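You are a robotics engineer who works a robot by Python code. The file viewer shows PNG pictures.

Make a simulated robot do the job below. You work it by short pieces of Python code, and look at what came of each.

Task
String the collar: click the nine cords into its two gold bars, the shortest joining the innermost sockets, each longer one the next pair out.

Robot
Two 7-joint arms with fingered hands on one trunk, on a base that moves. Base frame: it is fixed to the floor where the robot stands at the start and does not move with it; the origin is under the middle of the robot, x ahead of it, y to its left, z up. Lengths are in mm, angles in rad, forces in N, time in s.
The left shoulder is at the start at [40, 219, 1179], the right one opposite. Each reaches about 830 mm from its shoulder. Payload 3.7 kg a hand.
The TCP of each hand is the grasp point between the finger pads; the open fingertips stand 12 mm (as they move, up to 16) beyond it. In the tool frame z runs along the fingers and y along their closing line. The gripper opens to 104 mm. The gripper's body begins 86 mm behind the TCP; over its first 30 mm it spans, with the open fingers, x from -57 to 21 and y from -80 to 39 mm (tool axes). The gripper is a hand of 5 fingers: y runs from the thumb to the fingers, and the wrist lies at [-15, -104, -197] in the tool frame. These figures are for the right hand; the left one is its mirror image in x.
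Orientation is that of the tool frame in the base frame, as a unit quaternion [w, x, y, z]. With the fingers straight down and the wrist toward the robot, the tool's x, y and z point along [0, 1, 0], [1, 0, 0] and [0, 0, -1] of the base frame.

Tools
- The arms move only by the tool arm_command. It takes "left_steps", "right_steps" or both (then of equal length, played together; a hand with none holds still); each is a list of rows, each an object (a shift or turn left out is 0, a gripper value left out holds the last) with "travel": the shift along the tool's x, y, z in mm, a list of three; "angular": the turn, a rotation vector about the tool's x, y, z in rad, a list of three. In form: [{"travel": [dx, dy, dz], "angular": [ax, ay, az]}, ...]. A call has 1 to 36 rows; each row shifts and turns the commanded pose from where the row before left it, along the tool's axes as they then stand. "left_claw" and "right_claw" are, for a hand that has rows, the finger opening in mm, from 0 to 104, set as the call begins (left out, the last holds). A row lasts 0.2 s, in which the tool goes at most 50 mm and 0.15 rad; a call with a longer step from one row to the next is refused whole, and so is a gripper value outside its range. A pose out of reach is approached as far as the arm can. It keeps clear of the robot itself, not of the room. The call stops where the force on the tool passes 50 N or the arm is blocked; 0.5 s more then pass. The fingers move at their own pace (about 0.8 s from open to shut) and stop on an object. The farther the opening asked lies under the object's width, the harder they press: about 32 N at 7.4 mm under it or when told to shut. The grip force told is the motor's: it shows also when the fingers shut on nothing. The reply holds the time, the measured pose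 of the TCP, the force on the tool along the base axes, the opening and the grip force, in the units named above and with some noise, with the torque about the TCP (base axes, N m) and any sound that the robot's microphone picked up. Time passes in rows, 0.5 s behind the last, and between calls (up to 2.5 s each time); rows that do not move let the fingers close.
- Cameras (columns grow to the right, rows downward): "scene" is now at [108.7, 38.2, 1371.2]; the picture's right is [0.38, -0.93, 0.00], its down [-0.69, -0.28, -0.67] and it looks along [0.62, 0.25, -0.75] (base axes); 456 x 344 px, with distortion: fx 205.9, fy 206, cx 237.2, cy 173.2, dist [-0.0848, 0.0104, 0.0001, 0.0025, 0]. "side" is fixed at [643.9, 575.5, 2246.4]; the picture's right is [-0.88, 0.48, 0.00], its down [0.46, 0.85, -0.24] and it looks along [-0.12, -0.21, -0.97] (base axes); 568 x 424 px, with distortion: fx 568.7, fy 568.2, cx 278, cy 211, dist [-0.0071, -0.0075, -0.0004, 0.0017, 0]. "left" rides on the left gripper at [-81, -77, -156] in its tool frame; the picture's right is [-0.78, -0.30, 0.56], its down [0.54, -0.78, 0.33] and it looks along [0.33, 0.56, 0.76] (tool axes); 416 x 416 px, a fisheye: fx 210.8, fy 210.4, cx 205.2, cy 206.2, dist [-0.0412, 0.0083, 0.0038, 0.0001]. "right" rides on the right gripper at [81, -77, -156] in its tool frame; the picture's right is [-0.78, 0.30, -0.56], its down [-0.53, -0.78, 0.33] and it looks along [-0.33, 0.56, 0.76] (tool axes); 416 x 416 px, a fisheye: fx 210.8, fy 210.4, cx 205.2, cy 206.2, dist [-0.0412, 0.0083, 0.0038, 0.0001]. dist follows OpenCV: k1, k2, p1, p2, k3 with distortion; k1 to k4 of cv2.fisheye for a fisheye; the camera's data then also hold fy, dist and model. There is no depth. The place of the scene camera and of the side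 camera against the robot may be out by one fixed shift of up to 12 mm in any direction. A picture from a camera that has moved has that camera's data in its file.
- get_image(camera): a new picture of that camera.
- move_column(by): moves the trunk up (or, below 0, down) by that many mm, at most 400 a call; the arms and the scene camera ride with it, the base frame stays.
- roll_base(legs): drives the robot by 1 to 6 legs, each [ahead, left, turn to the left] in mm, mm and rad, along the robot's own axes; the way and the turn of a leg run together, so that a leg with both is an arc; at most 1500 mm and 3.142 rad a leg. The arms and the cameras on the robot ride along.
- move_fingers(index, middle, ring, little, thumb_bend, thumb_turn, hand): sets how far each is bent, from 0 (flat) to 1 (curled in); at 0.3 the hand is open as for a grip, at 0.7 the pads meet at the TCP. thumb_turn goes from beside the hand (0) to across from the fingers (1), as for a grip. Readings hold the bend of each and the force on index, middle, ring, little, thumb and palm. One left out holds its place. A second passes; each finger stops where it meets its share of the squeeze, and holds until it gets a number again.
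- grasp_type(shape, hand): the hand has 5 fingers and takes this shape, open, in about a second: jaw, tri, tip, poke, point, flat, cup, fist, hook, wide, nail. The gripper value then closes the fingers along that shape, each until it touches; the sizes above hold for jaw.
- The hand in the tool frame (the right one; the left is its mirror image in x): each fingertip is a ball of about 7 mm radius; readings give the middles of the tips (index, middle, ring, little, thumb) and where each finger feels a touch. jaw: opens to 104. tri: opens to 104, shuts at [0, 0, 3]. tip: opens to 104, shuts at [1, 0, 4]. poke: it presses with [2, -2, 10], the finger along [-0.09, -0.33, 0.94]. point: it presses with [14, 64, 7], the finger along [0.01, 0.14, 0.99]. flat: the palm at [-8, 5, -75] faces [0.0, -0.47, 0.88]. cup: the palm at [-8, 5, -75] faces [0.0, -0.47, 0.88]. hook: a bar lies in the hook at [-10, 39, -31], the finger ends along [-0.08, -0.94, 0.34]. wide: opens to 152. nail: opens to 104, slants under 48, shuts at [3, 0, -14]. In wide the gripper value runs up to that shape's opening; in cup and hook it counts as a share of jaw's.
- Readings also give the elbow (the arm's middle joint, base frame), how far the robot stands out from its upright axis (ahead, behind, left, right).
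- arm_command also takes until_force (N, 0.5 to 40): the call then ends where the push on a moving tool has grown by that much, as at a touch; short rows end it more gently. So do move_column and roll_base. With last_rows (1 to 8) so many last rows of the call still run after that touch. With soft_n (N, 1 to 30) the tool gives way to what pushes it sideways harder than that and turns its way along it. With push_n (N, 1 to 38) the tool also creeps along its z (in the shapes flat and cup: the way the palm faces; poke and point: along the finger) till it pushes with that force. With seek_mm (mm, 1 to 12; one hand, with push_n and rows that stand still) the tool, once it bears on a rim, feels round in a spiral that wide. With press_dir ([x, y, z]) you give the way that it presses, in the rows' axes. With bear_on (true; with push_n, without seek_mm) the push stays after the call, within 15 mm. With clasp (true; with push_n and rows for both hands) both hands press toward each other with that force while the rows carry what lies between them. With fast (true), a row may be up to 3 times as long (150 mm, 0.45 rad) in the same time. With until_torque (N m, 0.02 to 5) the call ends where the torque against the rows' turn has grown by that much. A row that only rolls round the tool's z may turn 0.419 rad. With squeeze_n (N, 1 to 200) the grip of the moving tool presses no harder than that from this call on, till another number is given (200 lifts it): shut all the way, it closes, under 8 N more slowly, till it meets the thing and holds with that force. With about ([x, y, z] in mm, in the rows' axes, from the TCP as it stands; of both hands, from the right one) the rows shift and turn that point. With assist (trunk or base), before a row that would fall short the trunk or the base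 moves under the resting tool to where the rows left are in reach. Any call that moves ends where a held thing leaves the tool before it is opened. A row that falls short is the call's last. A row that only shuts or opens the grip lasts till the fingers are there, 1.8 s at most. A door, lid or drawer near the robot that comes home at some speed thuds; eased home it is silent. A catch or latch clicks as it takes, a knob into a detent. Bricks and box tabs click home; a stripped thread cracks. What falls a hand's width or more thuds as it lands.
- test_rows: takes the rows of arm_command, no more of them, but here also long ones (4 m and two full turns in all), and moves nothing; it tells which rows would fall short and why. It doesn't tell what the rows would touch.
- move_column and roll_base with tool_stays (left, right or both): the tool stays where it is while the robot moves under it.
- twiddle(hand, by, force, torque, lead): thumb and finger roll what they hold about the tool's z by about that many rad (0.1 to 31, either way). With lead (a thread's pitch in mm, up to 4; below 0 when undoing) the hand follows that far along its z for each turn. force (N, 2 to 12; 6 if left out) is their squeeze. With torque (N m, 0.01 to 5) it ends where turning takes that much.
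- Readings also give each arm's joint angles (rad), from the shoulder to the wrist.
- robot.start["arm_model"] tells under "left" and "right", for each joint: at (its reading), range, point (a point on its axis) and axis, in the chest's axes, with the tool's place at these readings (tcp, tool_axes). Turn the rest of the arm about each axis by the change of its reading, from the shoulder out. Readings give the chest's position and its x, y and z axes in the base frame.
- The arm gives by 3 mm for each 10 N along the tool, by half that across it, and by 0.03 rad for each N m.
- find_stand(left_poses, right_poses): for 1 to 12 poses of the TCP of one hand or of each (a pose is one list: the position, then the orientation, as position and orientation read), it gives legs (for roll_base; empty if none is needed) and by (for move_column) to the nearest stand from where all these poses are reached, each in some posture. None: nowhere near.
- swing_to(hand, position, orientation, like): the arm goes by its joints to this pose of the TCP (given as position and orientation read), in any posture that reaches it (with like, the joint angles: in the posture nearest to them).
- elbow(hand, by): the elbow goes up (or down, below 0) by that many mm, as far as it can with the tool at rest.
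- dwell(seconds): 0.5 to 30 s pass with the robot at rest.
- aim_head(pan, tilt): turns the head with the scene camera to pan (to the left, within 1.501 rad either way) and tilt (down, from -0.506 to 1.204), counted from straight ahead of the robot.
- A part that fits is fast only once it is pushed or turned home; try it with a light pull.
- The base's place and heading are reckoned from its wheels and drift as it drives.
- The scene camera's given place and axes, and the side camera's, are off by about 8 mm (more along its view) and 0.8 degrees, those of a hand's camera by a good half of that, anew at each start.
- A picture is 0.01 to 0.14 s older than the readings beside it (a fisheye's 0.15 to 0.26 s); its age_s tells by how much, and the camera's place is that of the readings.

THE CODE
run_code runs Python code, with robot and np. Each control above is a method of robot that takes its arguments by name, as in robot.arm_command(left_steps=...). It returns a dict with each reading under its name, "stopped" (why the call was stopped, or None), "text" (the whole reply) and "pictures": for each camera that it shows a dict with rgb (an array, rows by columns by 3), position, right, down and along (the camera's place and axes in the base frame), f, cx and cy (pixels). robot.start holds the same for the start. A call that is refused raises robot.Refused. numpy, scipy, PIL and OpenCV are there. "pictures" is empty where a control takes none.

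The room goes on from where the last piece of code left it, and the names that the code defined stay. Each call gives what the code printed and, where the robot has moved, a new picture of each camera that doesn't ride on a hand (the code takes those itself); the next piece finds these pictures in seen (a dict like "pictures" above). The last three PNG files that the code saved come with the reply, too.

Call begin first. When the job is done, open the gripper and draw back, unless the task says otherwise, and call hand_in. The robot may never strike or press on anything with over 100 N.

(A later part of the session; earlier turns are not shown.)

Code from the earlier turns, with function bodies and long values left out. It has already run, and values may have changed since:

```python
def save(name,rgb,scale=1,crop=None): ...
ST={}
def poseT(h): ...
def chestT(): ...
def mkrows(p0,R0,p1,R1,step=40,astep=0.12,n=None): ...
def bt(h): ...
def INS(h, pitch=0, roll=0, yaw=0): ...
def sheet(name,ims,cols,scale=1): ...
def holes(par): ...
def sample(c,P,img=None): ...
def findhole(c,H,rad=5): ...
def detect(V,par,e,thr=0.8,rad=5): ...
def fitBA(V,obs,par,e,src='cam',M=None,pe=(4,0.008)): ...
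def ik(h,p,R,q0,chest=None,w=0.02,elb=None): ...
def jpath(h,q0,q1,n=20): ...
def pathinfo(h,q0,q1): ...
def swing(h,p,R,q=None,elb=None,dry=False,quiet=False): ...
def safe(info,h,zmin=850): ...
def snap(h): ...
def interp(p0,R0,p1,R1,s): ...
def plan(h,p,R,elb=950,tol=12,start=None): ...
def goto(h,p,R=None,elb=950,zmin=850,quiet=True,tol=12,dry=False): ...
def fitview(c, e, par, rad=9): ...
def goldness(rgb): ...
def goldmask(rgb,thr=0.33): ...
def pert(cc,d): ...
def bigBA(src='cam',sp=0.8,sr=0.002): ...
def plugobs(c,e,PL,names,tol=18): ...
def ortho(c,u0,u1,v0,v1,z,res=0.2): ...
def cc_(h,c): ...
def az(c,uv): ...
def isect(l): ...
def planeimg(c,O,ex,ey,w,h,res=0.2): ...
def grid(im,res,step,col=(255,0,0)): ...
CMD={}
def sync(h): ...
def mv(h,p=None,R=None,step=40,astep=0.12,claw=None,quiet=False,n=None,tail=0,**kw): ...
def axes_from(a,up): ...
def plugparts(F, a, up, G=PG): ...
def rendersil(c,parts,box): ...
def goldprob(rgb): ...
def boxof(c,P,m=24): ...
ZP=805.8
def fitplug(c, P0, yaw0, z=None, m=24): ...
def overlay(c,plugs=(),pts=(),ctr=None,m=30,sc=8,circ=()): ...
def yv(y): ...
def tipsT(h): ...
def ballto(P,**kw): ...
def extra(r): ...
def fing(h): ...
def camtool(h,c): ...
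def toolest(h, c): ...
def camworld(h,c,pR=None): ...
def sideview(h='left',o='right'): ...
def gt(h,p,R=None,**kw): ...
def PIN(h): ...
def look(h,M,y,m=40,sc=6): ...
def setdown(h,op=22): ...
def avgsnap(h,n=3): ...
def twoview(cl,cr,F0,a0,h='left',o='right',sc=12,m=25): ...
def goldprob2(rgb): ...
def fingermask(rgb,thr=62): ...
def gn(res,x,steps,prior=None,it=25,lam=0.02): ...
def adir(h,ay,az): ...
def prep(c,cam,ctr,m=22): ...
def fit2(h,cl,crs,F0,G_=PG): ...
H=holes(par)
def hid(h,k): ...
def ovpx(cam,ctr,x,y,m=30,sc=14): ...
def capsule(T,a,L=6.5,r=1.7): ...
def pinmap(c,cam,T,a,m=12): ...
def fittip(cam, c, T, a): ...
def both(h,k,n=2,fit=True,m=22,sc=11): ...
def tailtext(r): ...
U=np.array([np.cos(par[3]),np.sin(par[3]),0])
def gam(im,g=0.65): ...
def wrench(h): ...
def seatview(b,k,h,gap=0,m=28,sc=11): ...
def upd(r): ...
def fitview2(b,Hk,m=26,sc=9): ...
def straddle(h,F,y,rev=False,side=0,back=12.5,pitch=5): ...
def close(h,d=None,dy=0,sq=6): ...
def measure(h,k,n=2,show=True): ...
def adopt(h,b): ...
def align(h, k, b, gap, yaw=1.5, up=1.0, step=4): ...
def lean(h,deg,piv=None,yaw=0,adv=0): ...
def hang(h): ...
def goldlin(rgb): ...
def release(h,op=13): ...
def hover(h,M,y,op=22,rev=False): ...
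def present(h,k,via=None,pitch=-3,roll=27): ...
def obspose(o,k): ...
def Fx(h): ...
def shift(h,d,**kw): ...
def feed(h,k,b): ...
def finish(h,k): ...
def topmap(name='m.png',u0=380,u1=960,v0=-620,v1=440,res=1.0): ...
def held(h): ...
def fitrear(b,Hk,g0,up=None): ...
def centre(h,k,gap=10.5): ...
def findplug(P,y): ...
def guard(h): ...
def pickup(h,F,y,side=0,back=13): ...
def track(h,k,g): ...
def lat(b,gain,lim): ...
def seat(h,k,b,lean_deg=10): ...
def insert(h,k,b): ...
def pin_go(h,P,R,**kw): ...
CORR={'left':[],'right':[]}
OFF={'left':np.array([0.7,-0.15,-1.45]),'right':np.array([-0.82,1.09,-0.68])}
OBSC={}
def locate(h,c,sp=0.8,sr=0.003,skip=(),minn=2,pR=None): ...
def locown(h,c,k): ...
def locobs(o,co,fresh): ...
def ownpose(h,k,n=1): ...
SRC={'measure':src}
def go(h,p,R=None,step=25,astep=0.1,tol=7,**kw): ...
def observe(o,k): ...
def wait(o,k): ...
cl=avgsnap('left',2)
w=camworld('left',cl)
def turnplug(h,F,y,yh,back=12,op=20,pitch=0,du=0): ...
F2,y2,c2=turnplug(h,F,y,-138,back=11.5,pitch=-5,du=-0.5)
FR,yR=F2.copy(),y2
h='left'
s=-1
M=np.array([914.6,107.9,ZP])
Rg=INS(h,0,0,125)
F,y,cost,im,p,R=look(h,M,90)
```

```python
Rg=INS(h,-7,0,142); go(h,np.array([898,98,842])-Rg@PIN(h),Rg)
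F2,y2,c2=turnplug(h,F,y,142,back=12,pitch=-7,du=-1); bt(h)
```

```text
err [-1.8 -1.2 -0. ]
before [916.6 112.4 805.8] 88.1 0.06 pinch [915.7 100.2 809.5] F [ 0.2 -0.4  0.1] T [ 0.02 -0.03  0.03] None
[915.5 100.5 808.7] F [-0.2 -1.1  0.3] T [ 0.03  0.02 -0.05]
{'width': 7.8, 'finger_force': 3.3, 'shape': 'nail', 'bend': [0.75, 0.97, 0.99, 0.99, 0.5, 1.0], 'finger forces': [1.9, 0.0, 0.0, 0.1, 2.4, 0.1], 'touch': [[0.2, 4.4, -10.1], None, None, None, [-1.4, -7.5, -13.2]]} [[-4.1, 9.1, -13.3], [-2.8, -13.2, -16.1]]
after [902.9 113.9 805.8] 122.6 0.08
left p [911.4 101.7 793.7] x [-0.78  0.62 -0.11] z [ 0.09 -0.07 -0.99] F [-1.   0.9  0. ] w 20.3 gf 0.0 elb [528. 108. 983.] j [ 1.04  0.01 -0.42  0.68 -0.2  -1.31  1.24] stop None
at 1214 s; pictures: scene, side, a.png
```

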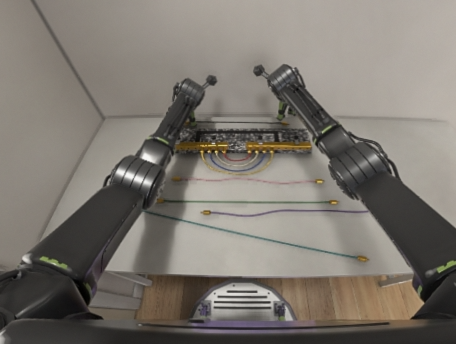

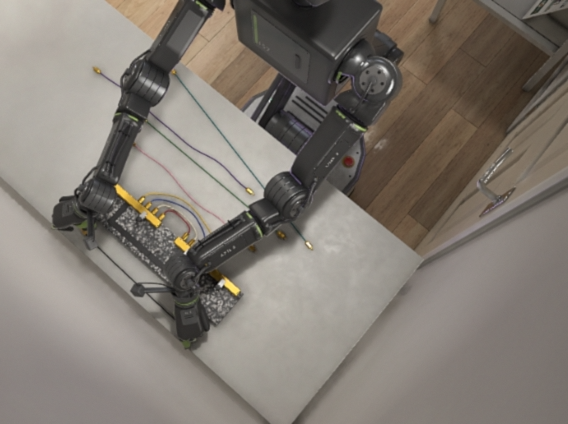

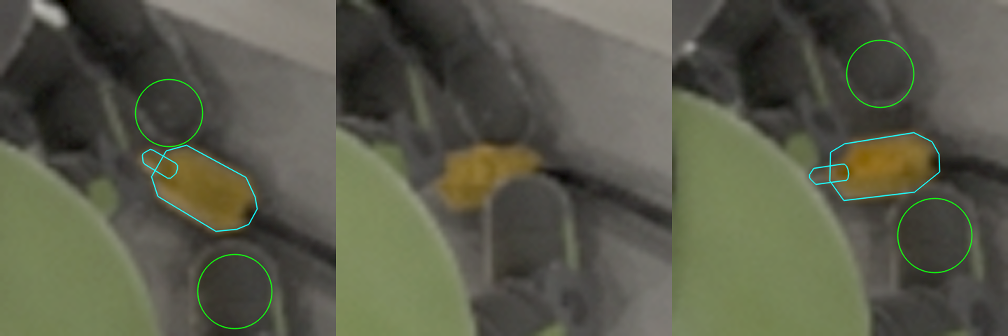

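```python
def pickup2(h,F,y,yh,side=0,back=13):
    Rg=INS(h,0,0,yh); C=F-back*yv(y); tgt=np.r_[C[:2],812]-Rg@(PIN(h)+[0,side,0])
    r=mv(h,tgt+[-2,0,16],Rg,step=4,astep=0.05,until_force=3,quiet=True,tail=1)
    if r['stopped']: raise RuntimeError('touch on the way in')
    e=(poseT(h)[0]-CMD[h][0])*[1,1,0]; tgt=tgt-0.7*e
    r=mv(h,tgt,Rg,step=3,until_force=3,quiet=True)
    if r['stopped']: raise RuntimeError('touch on the way down')
    F2,y2,cost,i2,p,R=look(h,F-8*yv(y),y); d=R.T@((F2-back*yv(y2)-p-R@PIN(h))*[1,1,0]); print('straddle',F2.round(1),round(y2,1),round(cost,2),d.round(1),wrench(h),ST.get(h+'_touch'))
    if not(cost<0.3 and np.abs(d[:2]).max()<4.5): save('a.png',i2); raise RuntimeError('straddle not good')
    i3=close(h,(d-[0,side,0])*[1,0.3,0]); held(h); return gam(np.hstack([i2,i3]))
mv(h,CMD[h][0]+[0,0,16],step=5,quiet=True)
iL=pickup2('left',F2,y2,130); bt('left'); save('a.png',iL,0.7)
iR=pickup2('right',FR,yR,-125,side=-0.5); bt('right'); save('b.png',iR,0.7)
```

```text
straddle [904.1 114.7 805.8] 120.4 0.07 [ 0.8 -1.   0. ] F [-0.4  0.1 -1. ] T [ 0.04 -0.06  0.06] None
z at table 792.1 w 6.8 touch [[-1.7, 4.1, -9.8], [-1.5, -6.1, -9.6]]
left p [906.8 105.  802.1] x [-0.64  0.77  0.  ] z [-0.  0. -1.] F [ 0.3 -0.   0.3] w 6.8 gf 5.7 elb [530. 117. 983.] j [ 1.05  0.03 -0.44  0.71 -0.14 -1.32  0.98] stop None
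straddle [ 899.4 -266.7  805.8] -104.5 0.07 [ 4.  -3.4 -0. ] F [1.1 0.  0.4] T [-0.01  0.08 -0.02] [None, None, None, None, [-5.4, -47.0, -22.9]]
z at table 793.3 w 6.0 touch [[0.8, 3.7, -9.1], [2.8, -5.9, -10.7]]
right p [ 903.9 -258.7  802.9] x [ 0.57  0.82 -0.  ] z [ 0. -0. -1.] F [-0.2  0.5 -1.4] w 6.0 gf 6.0 elb [ 534. -322.  995.] j [ 1.09  0.04 -0.74  0.72  0.1  -1.33  1.09] stop None
at 1236 s; pictures: scene, side, a.png, b.png
```

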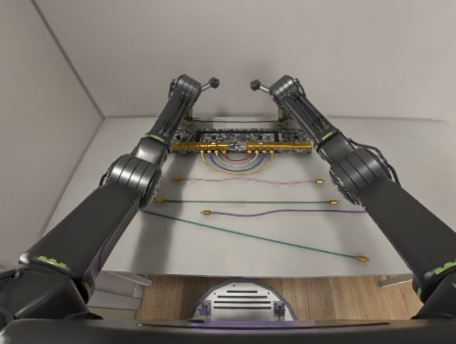

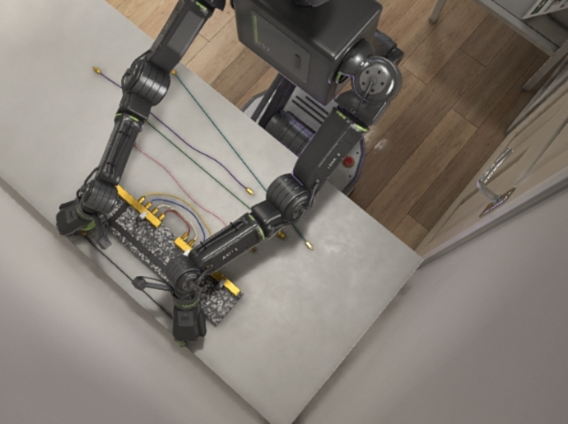

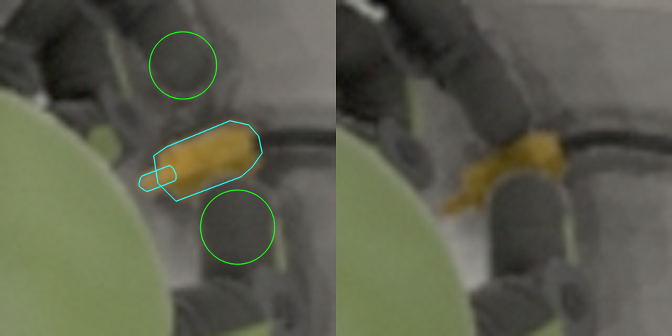

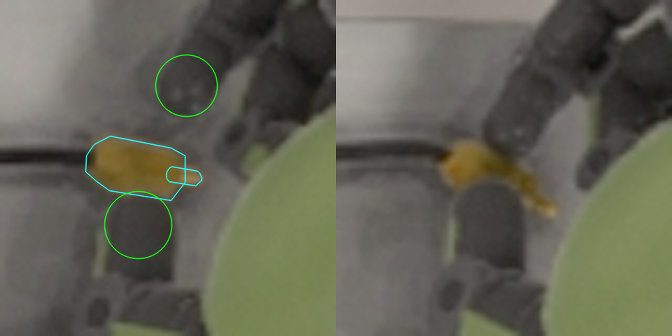

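```python
def mv2(PL_,RL,PR_,RR,step=12,astep=0.05,**kw):
    T={'left':(np.array(PL_,float)-RL@PIN('left'),RL),'right':(np.array(PR_,float)-RR@PIN('right'),RR)}
    n=max(len(mkrows(*CMD[h],*T[h],step,astep)) for h in T)
    r=upd(robot.arm_command(left_steps=mkrows(*CMD['left'],*T['left'],step,astep,n),right_steps=mkrows(*CMD['right'],*T['right'],step,astep,n),**kw))
    for h in T:
        if r['stopped'] or np.linalg.norm(poseT(h)[0]-T[h][0])>7: sync(h); bt(h); raise RuntimeError(str(r['stopped']))
        CMD[h]=T[h]
    held('left'); held('right')
l,r_='left','right'
mv2([905,98,850],INS(l,0,0,128),[902,-253,850],INS(r_,0,0,-124),step=6)
mv2([875,97,925],INS(l,0,0,105),[875,-254,925],INS(r_,0,0,-105))
guard(l); guard(r_); bt(l); bt(r_)
sheet('a.png',[gam(snap(l)['rgb']),gam(snap(r_)['rgb'])],2,1.3)
```

```text
left p [872.5 100.6 910.2] x [-0.26  0.97 -0.  ] z [-0.01 -0.   -1.  ] F [ 0.1  0.4 -0.1] w 6.3 gf 6.0 elb [519. 169. 974.] j [ 1.    0.19 -0.39  1.23  0.16 -1.56  0.5 ] stop None
right p [ 875.1 -257.3  909.9] x [ 0.26  0.97 -0.  ] z [-0. -0. -1.] F [-0.2 -0.2 -0.2] w 5.2 gf 5.9 elb [ 531. -378.  997.] j [ 1.09  0.21 -0.67  1.19  0.3  -1.54  0.73] stop None
at 1241 s; pictures: scene, side, a.png
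```

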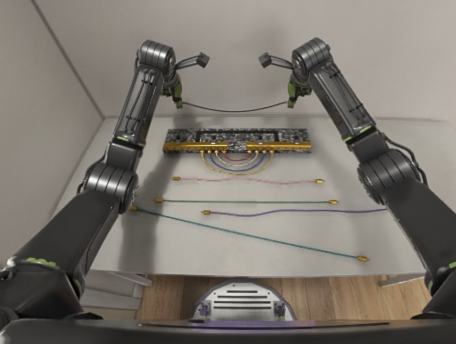

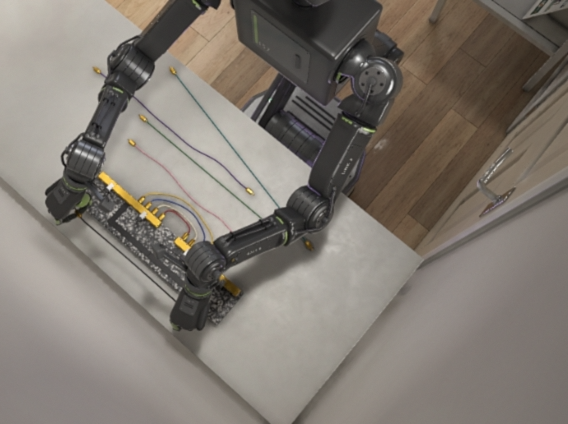

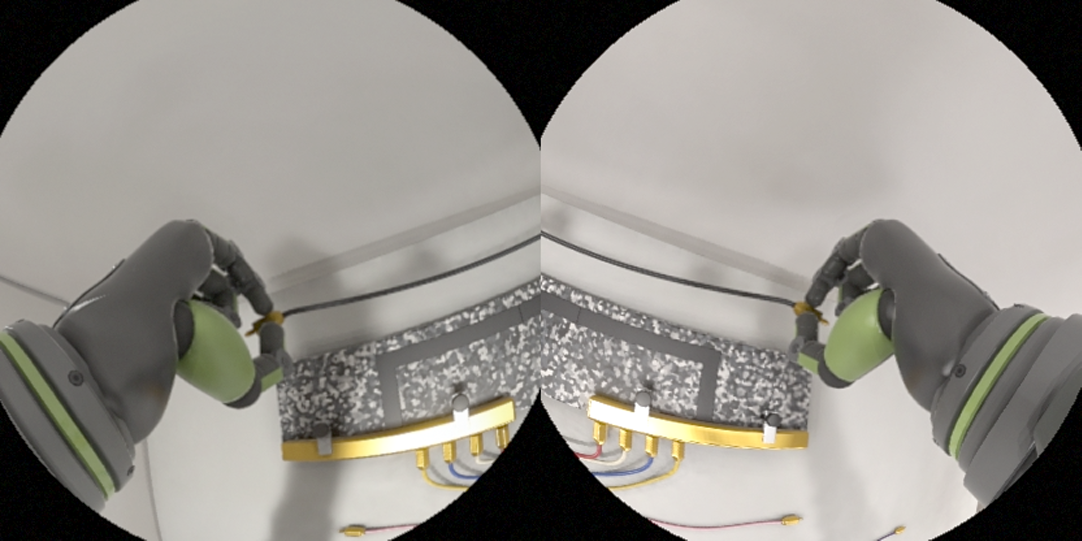

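```python
mv2([760,95,925],INS(l,0,0,90),[760,-256,925],INS(r_,0,0,-90),step=15); guard(l); guard(r_)
mv2([690,95,890],INS(l,0,0,90),[690,-256,890],INS(r_,0,0,-90),step=15); guard(l); guard(r_)
upd(robot.move_column(by=55)); sync(l); sync(r_); bt(l); bt(r_); held(l); held(r_); print(chestT()[0])
mv2([616,93,880],INS(l,0,0,90),[616,-256,880],INS(r_,0,0,-90),step=15); guard(l); guard(r_)
mv2([616,88,840],INS(l,0,0,90),[616,-256,818],INS(r_,0,0,-90),step=10); guard(l); guard(r_); bt(l); bt(r_)
setdown(r_,op=20); topmap('m.png',480,900,-480,260,0.8)
```

```text
left p [687.9  98.1 932.2] x [-0.    1.   -0.01] z [-0.01 -0.01 -1.  ] F [ 0.3 -0.3  0.5] w 5.7 gf 6.0 elb [408. 301. 990.] j [ 0.64  0.68 -0.56  2.08  0.56 -1.66  0.74] stop None
right p [ 689.2 -259.7  930.2] x [ 0.  1. -0.] z [-0.01 -0.   -1.  ] F [-0.2 -0.  -0.5] w 5.2 gf 5.9 elb [ 432. -474.  973.] j [ 0.68  0.52 -0.64  2.07  0.44 -1.76  0.78] stop None
[ 206.93 -106.75 1181.8 ]
left p [618.   93.8 826.4] x [0.01 1.   0.01] z [-0.    0.01 -1.  ] F [-0.1  0.3 -0.1] w 5.8 gf 5.7 elb [314. 303. 940.] j [ 0.2   0.69 -0.54  2.21  0.28 -1.46  0.77] stop None
right p [ 615.4 -258.5  804.5] x [-0.  1.  0.] z [-0.  0. -1.] F [-0.1 -0.8  0. ] w 5.2 gf 5.8 elb [ 334. -502.  932.] j [ 0.28  0.62 -0.74  2.15  0.17 -1.46  0.9 ] stop None
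right p [ 614.4 -259.   795.9] x [-0.  1.  0.] z [-0.  0. -1.] F [-0.5 -0.5  1.5] w 5.5 gf 8.3 elb [ 332. -501.  931.] j [ 0.28  0.62 -0.75  2.14  0.16 -1.44  0.9 ] stop stopped in row 7 (right hand): the force on the tool changed by as much as was asked; the commanded pose now lies on the row's line, as far along as the tool got
   err [-1.6  0.   4.9] [4. 1. 2.] {}
at 1257 s; pictures: scene, side, m.png
```

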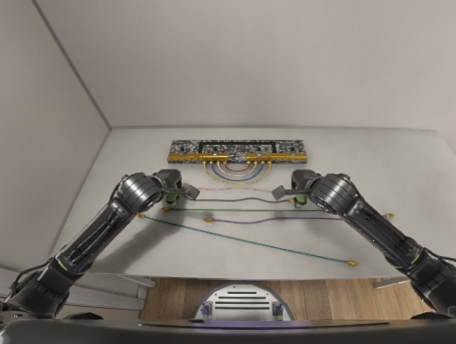

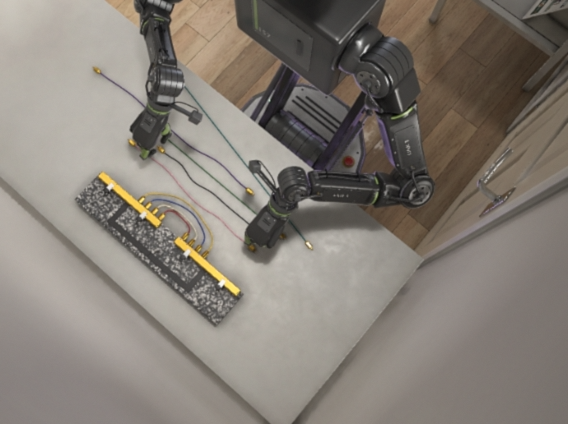

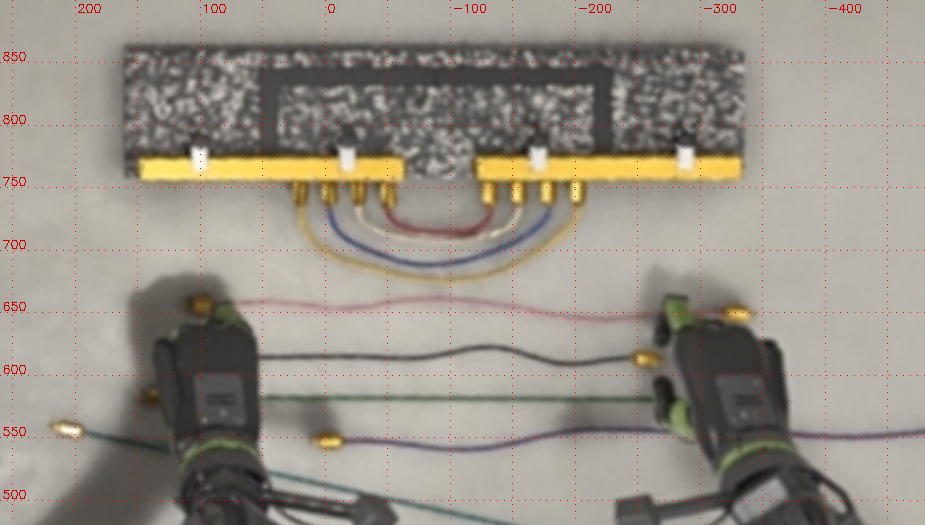

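```python
h='left';k=4
go('right',[700,-270,900],INS('right',15,0,-70)); go('right',[780,-250,940],INS('right',40,0,-35))
pin_go(h,[650,65,858],INS(h,0,3,80),step=15); held(h)
pin_go(h,[688,H[k][1]+7,845],INS(h,0,5,65),step=15); held(h)
present(h,k); held(h); bt(h)
observe('right',k); bt('right')
b=centre(h,k); save('a.png',b['im']); topmap('m.png',480,900,-480,260,0.8); print(OBSC['right'][2])
```

```text
left p [727.5  44.8 820.4] x [ 1.   -0.03 -0.05] z [-0.06 -0.45 -0.89] F [-0.5 -0.  -0.3] w 5.8 gf 5.6 elb [462. 231. 983.] j [ 0.76  0.41 -0.47  0.88  1.72 -1.54 -1.56] stop None
right p [868.7 -58.2 909. ] x [-0.42  0.02 -0.91] z [ 0.91 -0.05 -0.42] F [-0.   0.4  0.4] w 20.3 gf 0.0 elb [ 504. -384. 1008.] j [ 0.95  0.24 -1.18  1.33  0.27 -0.49 -0.59] stop None
tip-hole [-11.36   4.04  -1.01] yaw/up [1.3 4. ] L 27.9 | miss 0.63 sc 0.94 0.91 cost 8 | tool tip [ 16.5  -0.9 -13.6] dir [ 0.99  0.   -0.13] | holes 2 0 ok False
MEASURE NOT OK
[]
at 1275 s; pictures: scene, side, a.png, m.png
```

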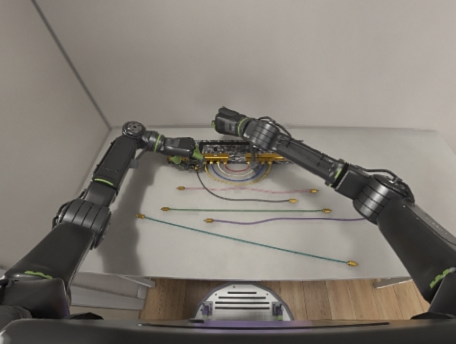

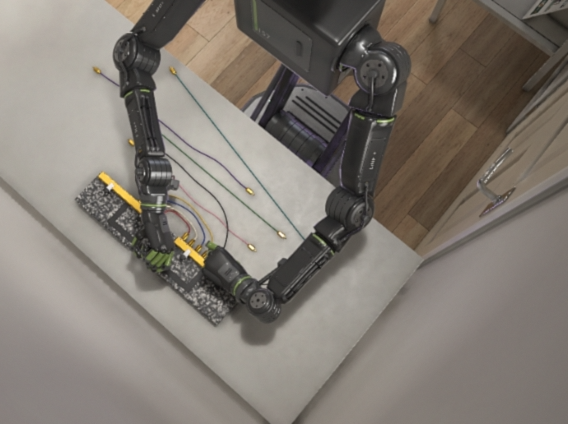

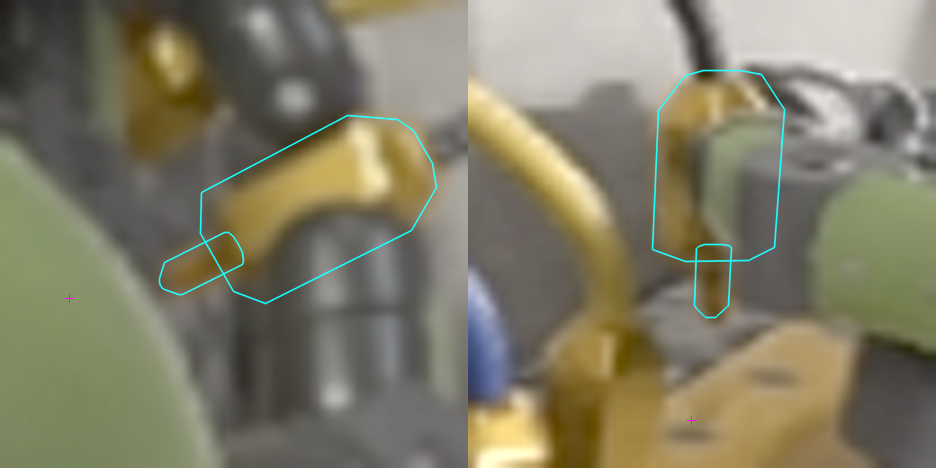

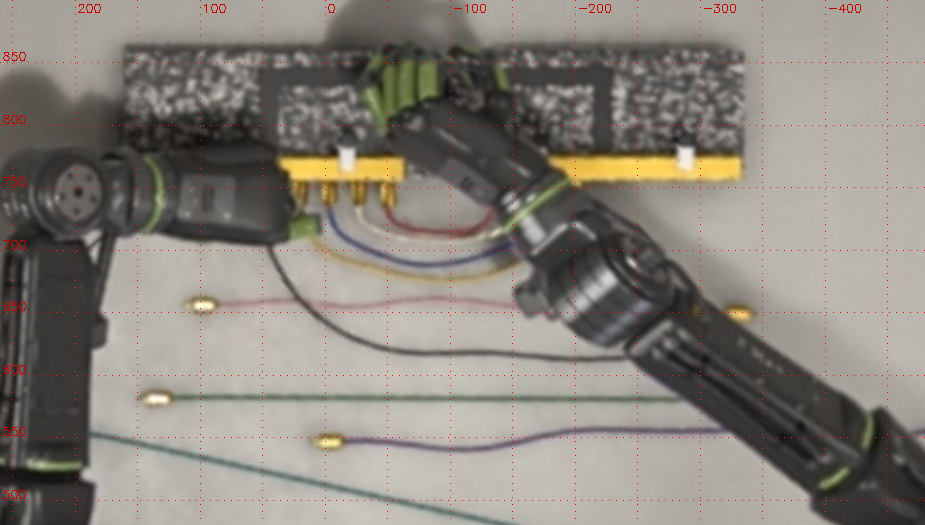

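```python
def locobs(o,co,fresh):
    if not fresh and o in OBSC: return OBSC[o]
    p,R=toolest(o,co); c0=[]
    if o in OBSC and OBSC[o][2]: p,R=OBSC[o][:2]
    for du in(0,1,-1,2,-2):
        r=locate(o,co,minn=1,pR=(p+[du,0,0],R)); c0.append((len(r[2])-0.1*abs(du),r))
        if len(r[2])>=2: break
    r=max(c0,key=lambda x:x[0])[1]
    if r[2] or o not in OBSC: OBSC[o]=r
    return OBSC[o]
b=centre(h,k); save('a.png',b['im']); print(OBSC['right'][2])
```

```text
tip-hole [-12.36   4.59  -0.8 ] yaw/up [2.9 5.1] L 27.8 | miss 0.05 sc 0.93 0.91 cost 5 | tool tip [ 15.5  -1.6 -13.9] dir [ 0.99 -0.02 -0.16] | holes 2 2 ok True
tip-hole [-10.18  -0.55   1.05] yaw/up [3.7 5.3] L 27.8 | miss 0.14 sc 0.92 0.79 cost 5 | tool tip [ 15.6  -1.6 -13.7] dir [ 0.99 -0.03 -0.17] | holes 2 1 ok True
[4]
at 1278 s; pictures: scene, side, a.png
```

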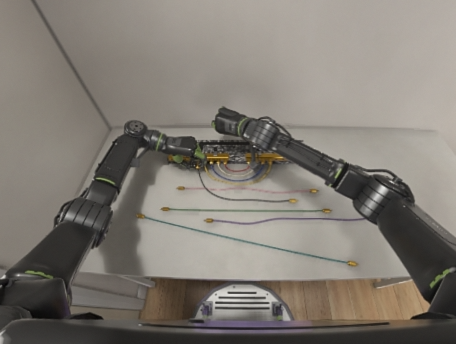

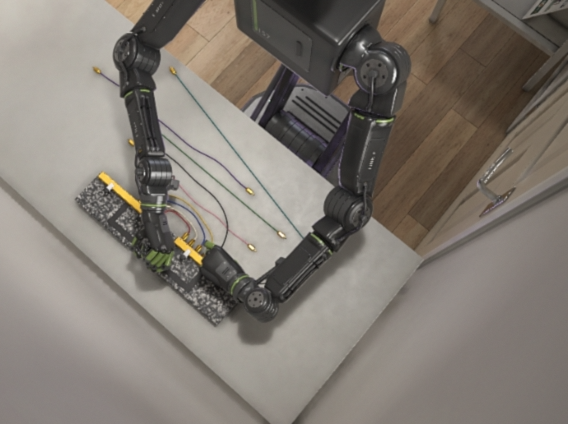

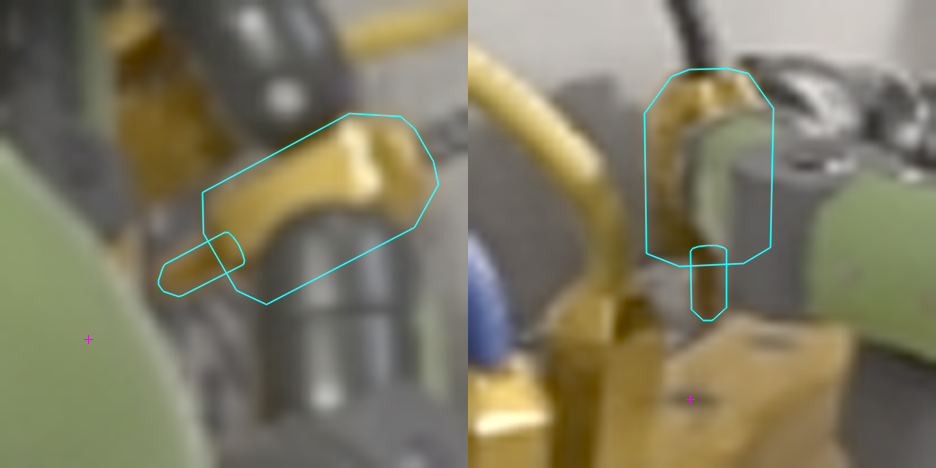

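```python
n0=len(CORR[h]); b,ok=insert(h,k,b); print(ok); print(np.round(np.mean([x[2] for x in CORR[h][n0:]],0),2),np.round(np.std([x[2] for x in CORR[h][n0:]],0),2))
```

```text
before feed [-2.7   0.29  0.21]
  depth [ 0.9  -0.45 -0.42] F [-1.1 -0.  -1.1] T [0.01 0.02 0.  ]
  depth [ 1.97 -0.58 -0.03] F [-2.5  0.3 -1. ] T [-0.02 -0.02  0.04]
  gap 5.4 (-2.8,-3.2) back 11.2 F -1.8,-0.2,-1.7 n2,1
  gap 5.2 (-2.9,-3.7) back 11.3 F -2.1,-0.7,-1.6 n2,1
  gap 5.4 (-0.3,-1.7) back 10.9 F -1.9,-0.4,-1.2 n2,1
  gap 5.3 (-0.6,-1.9) back 10.9 F -2.4,-1.2,-1.0 n2,1
  gap 6.2 (0.3,0.9) back 10.3 F -1.2,-1.0,-1.9 n2,1
  gap 5.5 (0.1,-0.1) back 10.6 F -1.8,-1.8,-1.5 n2,1
  gap 5.1 (0.1,-0.2) back 10.5 F -4.4,-1.6,-0.7 n2,1
  gap 4.2 (-2.1,-0.2) back 10.5 F -5.4,-2.1,-1.0 n2,1
  gap 3.5 (-1.9,-0.5) back 10.3 F -7.1,-2.4,-0.5 n2,1
  gap 3.2 (-1.4,-0.4) back 10.0 F -7.7,-4.5,-1.6 n2,1
  gap 1.8 (-3.3,0.1) back 9.2 F -5.6,-2.7,-2.3 n2,1
   SOUND: heard: snap
  gap -0.1 (-2.4,-0.1) back 9.6 F -4.5,-1.7,-2.9 n2,1
hand [ 2.8  6.1 26.7] snapped True
home push -6.2 pull F [ 1.7  1.1 -1.4] T [-0.03  0.06 -0.01]
released F [-0.1  0.4  1.1] T [-0.02 -0.   -0.02] 13.8 None
True
[ 0.02 -0.49 -1.28] [0.34 0.38 0.35]
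at 1308 s; pictures: scene, side, a.png
```

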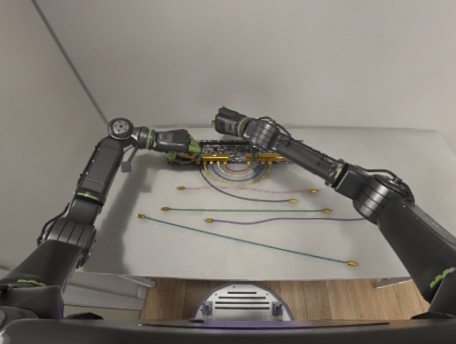

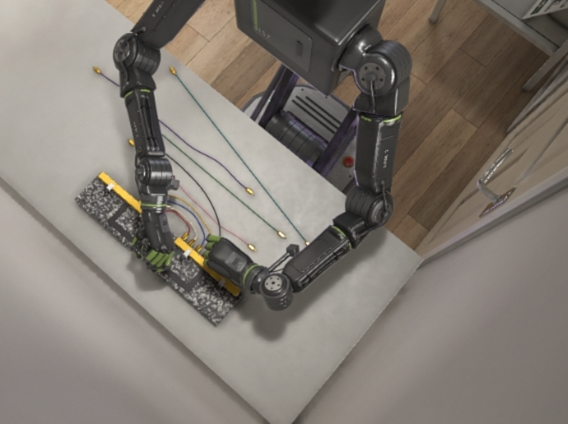

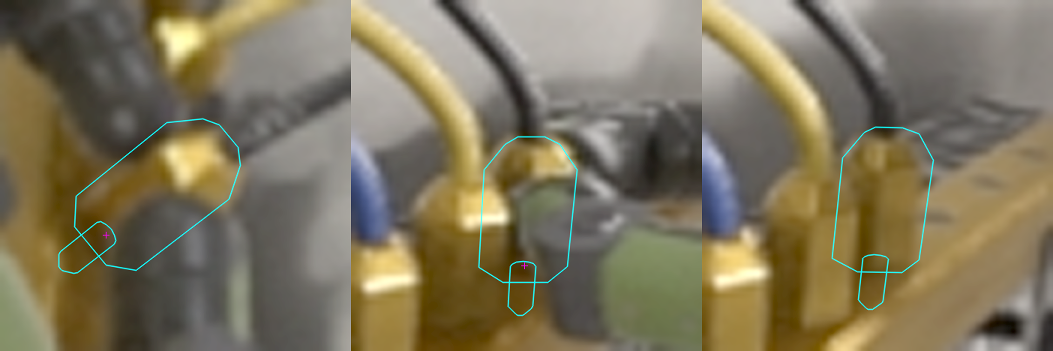

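```python
OFF['left']=np.array([0.1,-0.5,-1.3])
wait('right',4); go('right',[770,-230,930],INS('right',35,0,-40),tol=12)
go('left',[735,90,910],INS('left',25,12,5)); go('left',[800,70,935],INS('left',45,0,20),tol=12)
h='right'; go(h,[680,-250,890],INS(h,10,0,-80))
M=findplug([614,-258],0)
F,y,cost,i1=hover(h,M,-90,op=20); guard(h); bt(h); save('b.png',i1)
assert cost<0.15 and abs(y+90)<12
pickup(h,F,y); bt(h)
```

```text
side camera plug [ 614. -257.  806.] off 1.0
hover [ 612.9 -266.1  805.8] -90.8 0.112 off [-0.2  0.9  0.1]
right p [ 595.4 -247.5  833.9] x [-0.  1. -0.] z [ 0.01 -0.   -1.  ] F [-0.7  0.7  0.1] w 20.3 gf 0.0 elb [ 336. -491.  925.] j [ 0.28  0.58 -0.73  2.28  0.14 -1.61  0.89] stop None
straddle [ 613.1 -266.   805.8] -90.7 0.083 plug off pinch (tool) [-1.1 -1.1 -0. ] z 799.2 None
z at table 792.4 w 5.9 touch [[1.1, 3.9, -9.2], [1.1, -6.7, -10.4]]
right p [ 614.9 -256.7  804.6] x [0.01 1.   0.  ] z [ 0.  0. -1.] F [-0.2  0.3 -0.1] w 5.9 gf 5.6 elb [ 330. -491.  926.] j [ 0.26  0.59 -0.72  2.16  0.13 -1.48  0.88] stop None
at 1333 s; pictures: scene, side, b.png, a.png
```

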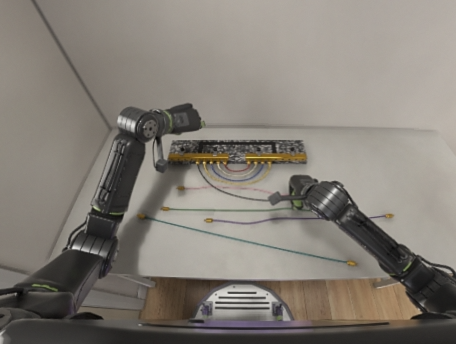

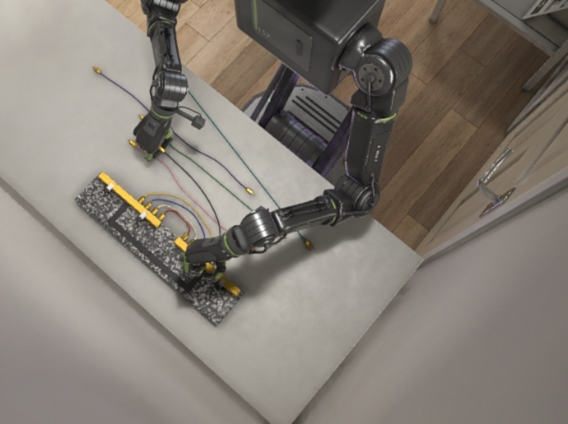

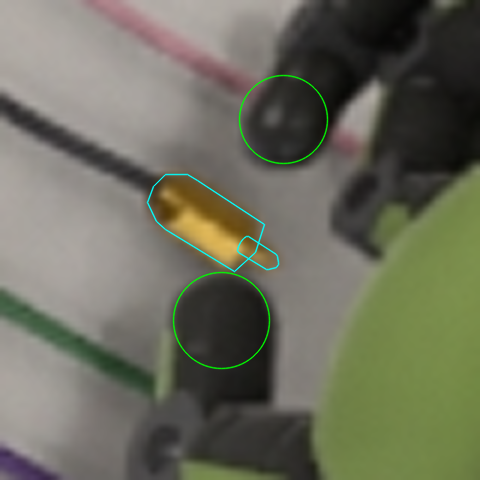

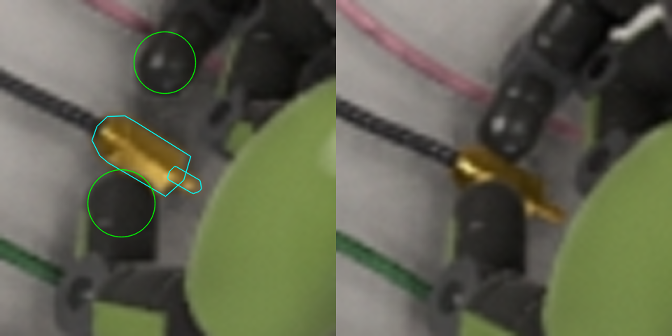

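```python
k=4
pin_go(h,[622,-245,852],INS(h,0,0,-88),step=12); held(h)
pin_go(h,[695,H[9+k][1]-5,845],INS(h,0,5,-55),step=15); held(h)
present(h,k); held(h); bt(h)
observe('left',k); bt('left')
b=centre(h,k); save('b.png',b['im'],0.75); print(OBSC['left'][2])
assert b['ok'] and OBSC['left'][2] and np.abs((b['T']-H[hid(h,k)])[1:]).max()<1.5
n0=len(CORR[h]); b,ok=insert(h,k,b); print(ok); print(np.round(np.mean([x[2] for x in CORR[h][n0:]],0),2),np.round(np.std([x[2] for x in CORR[h][n0:]],0),2))
```

```text
right p [ 728.3 -212.1  820. ] x [-1.   -0.03  0.05] z [-0.06  0.46 -0.89] F [-0.4 -0.4 -0.9] w 5.8 gf 5.8 elb [ 466. -445.  986.] j [ 0.79  0.42 -0.67  0.93  1.86 -1.39 -1.52] stop None
left p [ 867.2 -110.   905.2] x [0.43 0.01 0.9 ] z [ 0.9   0.05 -0.43] F [-0.4 -0.5  0.2] w 13.7 gf 0.0 elb [453. 153. 950.] j [ 0.68  0.17 -0.7   1.4   0.51 -0.61 -1.26] stop None
tip-hole [-11.4   -3.79  -1.89] yaw/up [-1.7  5. ] L 28.0 | miss 0.07 sc 0.93 0.89 cost 3 | tool tip [-17.2  -2.9 -13.5] dir [-0.99  0.01 -0.15] | holes 2 2 ok True
tip-hole [-10.63   0.36   0.56] yaw/up [-1.4  5.5] L 27.9 | miss 0.68 sc 0.93 0.91 cost 6 | tool tip [-17.  -3. -13.] dir [-0.99  0.02 -0.15] | holes 2 2 ok False
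MEASURE NOT OK
[13, 14]
Traceback (most recent call last):
  File "code138", line 7, in <module>
    assert b['ok'] and OBSC['left'][2] and np.abs((b['T']-H[hid(h,k)])[1:]).max()<1.5
           ^^^^^^^^^^^^^^^^^^^^^^^^^^^^^^^^^^^^^^^^^^^^^^^^^^^^^^^^^^^^^^^^^^^^^^^^^^
AssertionError
at 1348 s; pictures: scene, side, b.png
```

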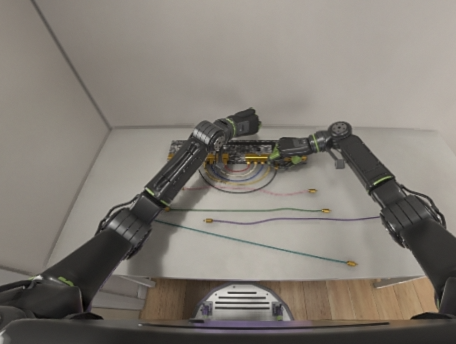

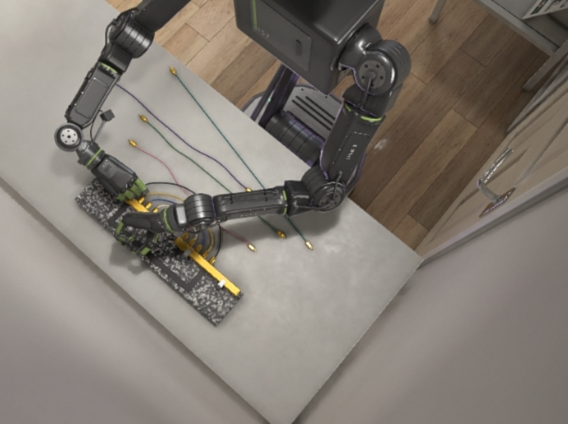

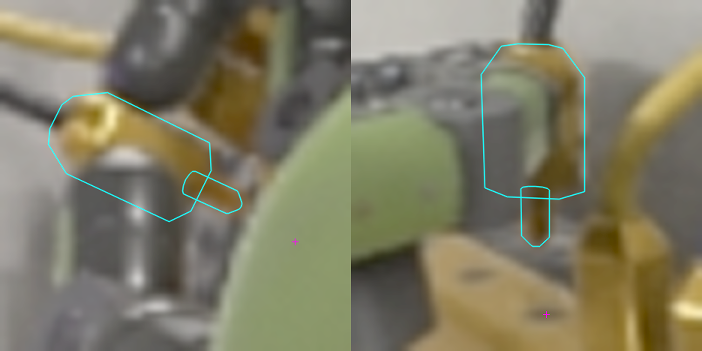

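```python
SRC['measure']=SRC['measure'].replace("er[0]<0.6","er[0]<0.9"); exec(SRC['measure'])
b=centre(h,k); save('b.png',b['im'],0.75); print(OBSC['left'][2])
assert b['ok'] and OBSC['left'][2] and np.abs((b['T']-H[hid(h,k)])[1:]).max()<1.5
n0=len(CORR[h]); b,ok=insert(h,k,b); print(ok); print(np.round(np.mean([x[2] for x in CORR[h][n0:]],0),2),np.round(np.std([x[2] for x in CORR[h][n0:]],0),2))
```

```text
tip-hole [-11.15   0.54   1.23] yaw/up [-1.5  5.5] L 28.0 | miss 0.30 sc 0.93 0.89 cost 4 | tool tip [-17.2  -3.2 -13.7] dir [-0.99  0.02 -0.15] | holes 2 2 ok True
tip-hole [-10.1    0.01  -0.26] yaw/up [-2.6  5.3] L 27.8 | miss 0.22 sc 0.93 0.87 cost 3 | tool tip [-17.   -3.5 -13.5] dir [-0.99  0.   -0.16] | holes 2 2 ok True
[13, 14]
before feed [-3.95 -0.96  1.02]
  depth [ 1.28  1.05 -0.69] F [-1.  -1.  -0.9] T [ 0.    0.   -0.05]
  depth [ 1.97  1.29 -1.01] F [-3.4 -0.5  0.3] T [ 0.   -0.04 -0.06] lever v -18 z 13
  gap 5.3 (3.8,-3.0) back 12.6 F -2.4,-0.6,1.1 n2,2
  gap 4.7 (3.1,-3.7) back 12.5 F -1.4,1.2,-0.4 n2,2
  gap 5.0 (0.9,-2.2) back 11.8 F -1.6,0.3,-0.1 n2,2
  gap 4.8 (1.6,-2.2) back 11.8 F -2.6,-0.3,-1.4 n2,2
  gap 4.8 (1.1,-1.1) back 11.4 F -3.2,0.9,-1.4 n2,2
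  gap 4.9 (1.1,-0.9) back 11.2 F -2.5,0.9,-2.5 n2,2
  gap 4.2 (1.2,-0.8) back 11.0 F -4.5,0.4,-2.7 n2,2
  gap 3.9 (1.6,-0.4) back 10.9 F -5.0,1.2,-3.9 n2,2
  gap 2.9 (1.0,-1.4) back 11.5 F -7.1,2.2,-3.6 n2,2
  gap 2.4 (1.5,-1.7) back 11.6 F -9.1,1.3,-1.9 n2,2
   SOUND: heard: snap
  gap 0.0 (0.5,-1.2) back 11.4 F -5.6,2.6,-3.6 n2,2
hand [-2.6  5.8 27.3] snapped True
home push -7.6 pull F [ 2.4  0.  -4.2] T [ 0.01  0.04 -0.04]
released F [0.  0.1 0.2] T [-0.01  0.02 -0.02] 14.4 None
True
[-0.23  0.71 -0.5 ] [0.27 0.31 0.3 ]
at 1382 s; pictures: scene, side, b.png, a.png
```

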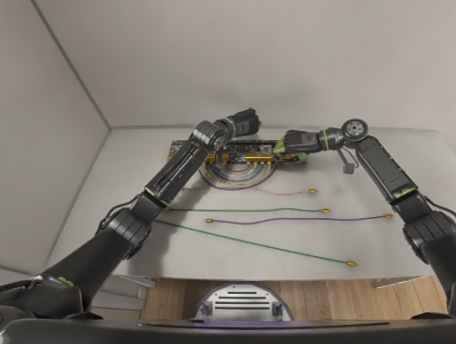

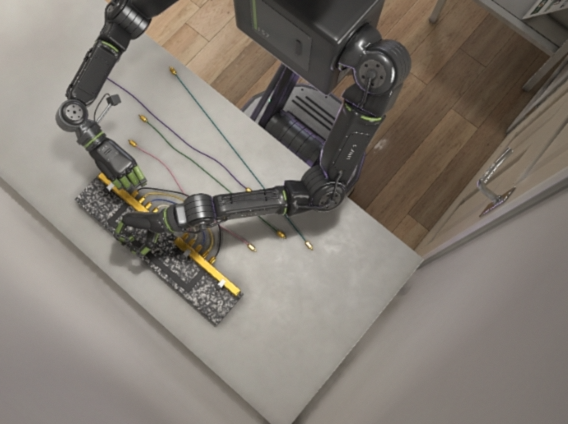

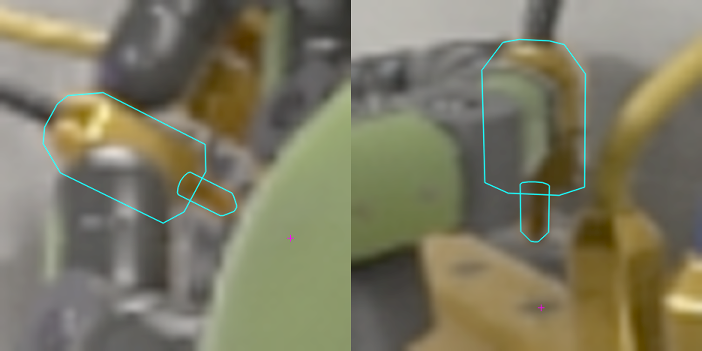

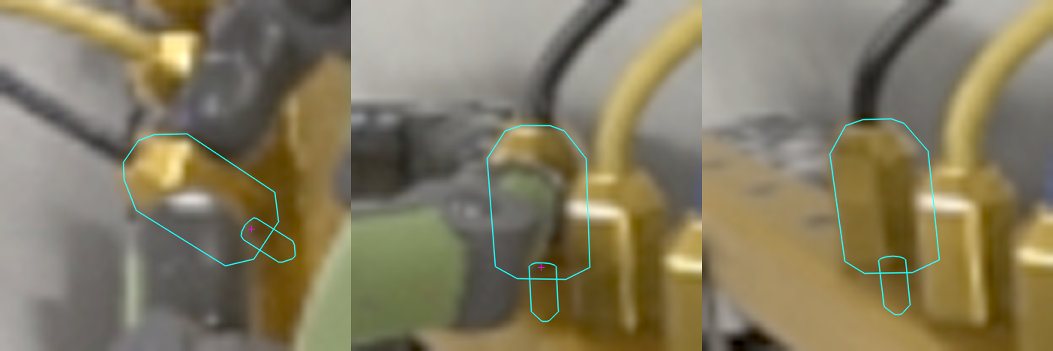

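```python
OFF['right']=np.array([-0.25,0.65,-0.5])
wait('left',4); go('left',[780,90,930],INS('left',35,0,40),tol=12)
go('right',[735,-290,910],INS('right',25,12,-5)); go('right',[770,-340,935],INS('right',30,0,-40))
topmap('m.png',400,900,-620,300,0.8)
```

```text
at 1390 s; pictures: scene, side, m.png
```

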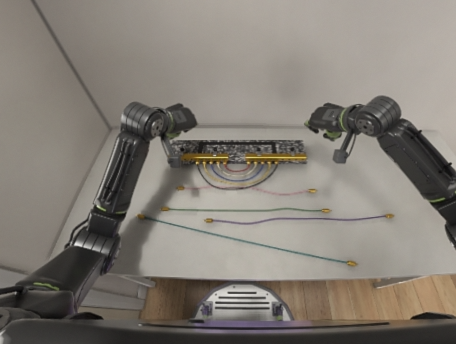

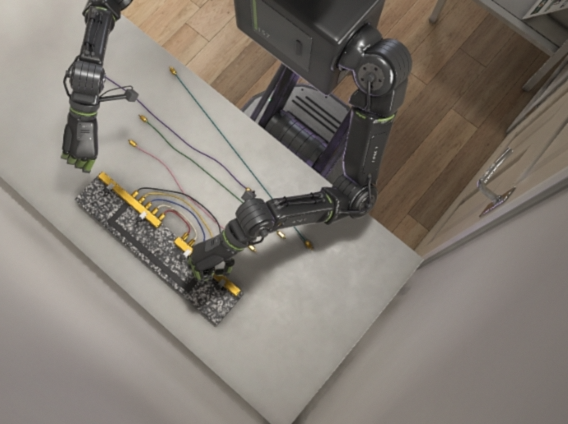

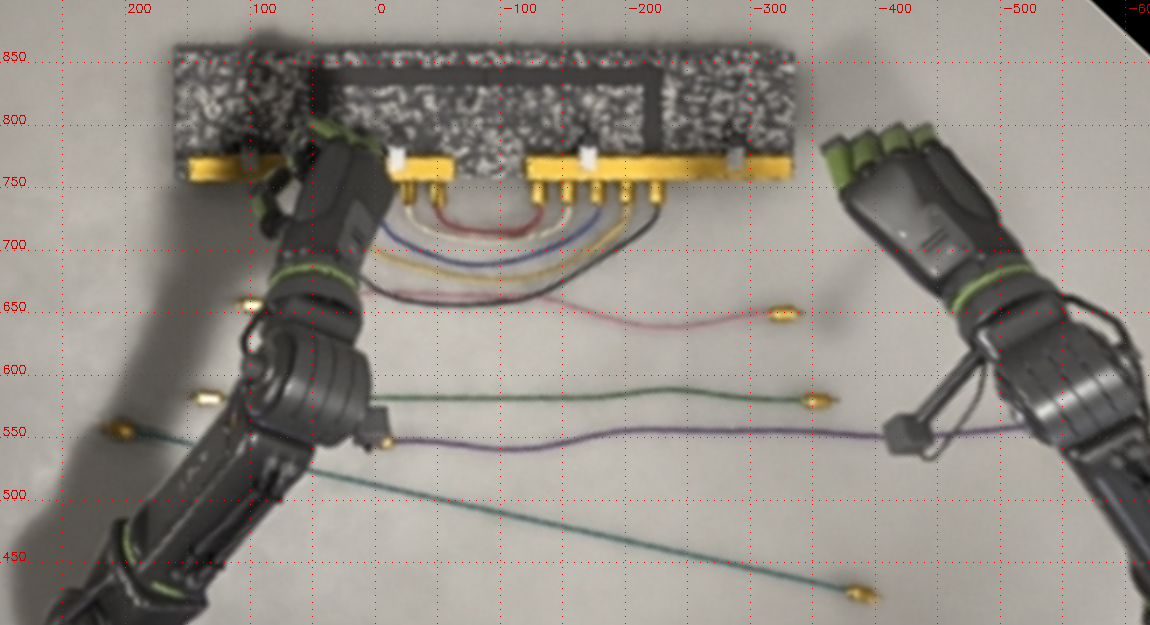

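```python
def feed(h,k,b):
    d=b['T']-H[hid(h,k)]; shift(h,-d-2.5*U)
    for i in range(6):
        d,o=ownpose(h,k)
        if len(o['K'])<2: d=(d+ownpose(h,k)[0]+ownpose(h,k)[0])/3
        if np.abs(d[1:]).max()<0.45: break
        shift(h,-d*[0,1,1]*0.7)
    print('before feed',i,d.round(2))
    shift(h,U*(0.8-d[0]),step=1.5,tail=2); g=7.4
    for i in range(5):
        d,o=ownpose(h,k); print('  depth',d.round(2),wrench(h))
        if Fx(h)<-1.7 or d[0]>3.0: break
        shift(h,U*min(0.9,max(0.5,2.9-d[0])),tail=2)
    return track(h,k,8.2-d[0])
h='left'; go(h,[690,100,890],INS(h,10,0,80))
F,y,cost,i1=hover(h,np.array([656,99,ZP]),90,op=20); guard(h); bt(h); save('b.png',i1)
assert cost<0.15 and abs(y-90)<12
pickup(h,F,y); bt(h)
```

```text
hover [658.4 105.2 805.8] 88.0 0.043 off [ 4.5  3.6 -0.1]
left p [641.6  93.5 833.1] x [0.01 1.   0.01] z [ 0.    0.01 -1.  ] F [-0.2  0.6 -0.2] w 19.1 gf 0.0 elb [310. 246. 903.] j [ 0.16  0.46 -0.34  2.14  0.22 -1.53  0.49] stop None
straddle [659.1 107.4 805.8] 88.3 0.039 plug off pinch (tool) [0.5 1.1 0. ] z 798.3 None
z at table 793.6 w 6.0 touch [[-1.0, 4.0, -10.4], [-1.7, -6.5, -10.3]]
left p [659.3  96.9 802.9] x [0.04 1.   0.01] z [-0.    0.01 -1.  ] F [ 0.6  0.2 -0.1] w 6.0 gf 6.2 elb [314. 246. 902.] j [ 0.16  0.45 -0.35  2.02  0.23 -1.4   0.45] stop None
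at 1404 s; pictures: scene, side, b.png, a.png
```

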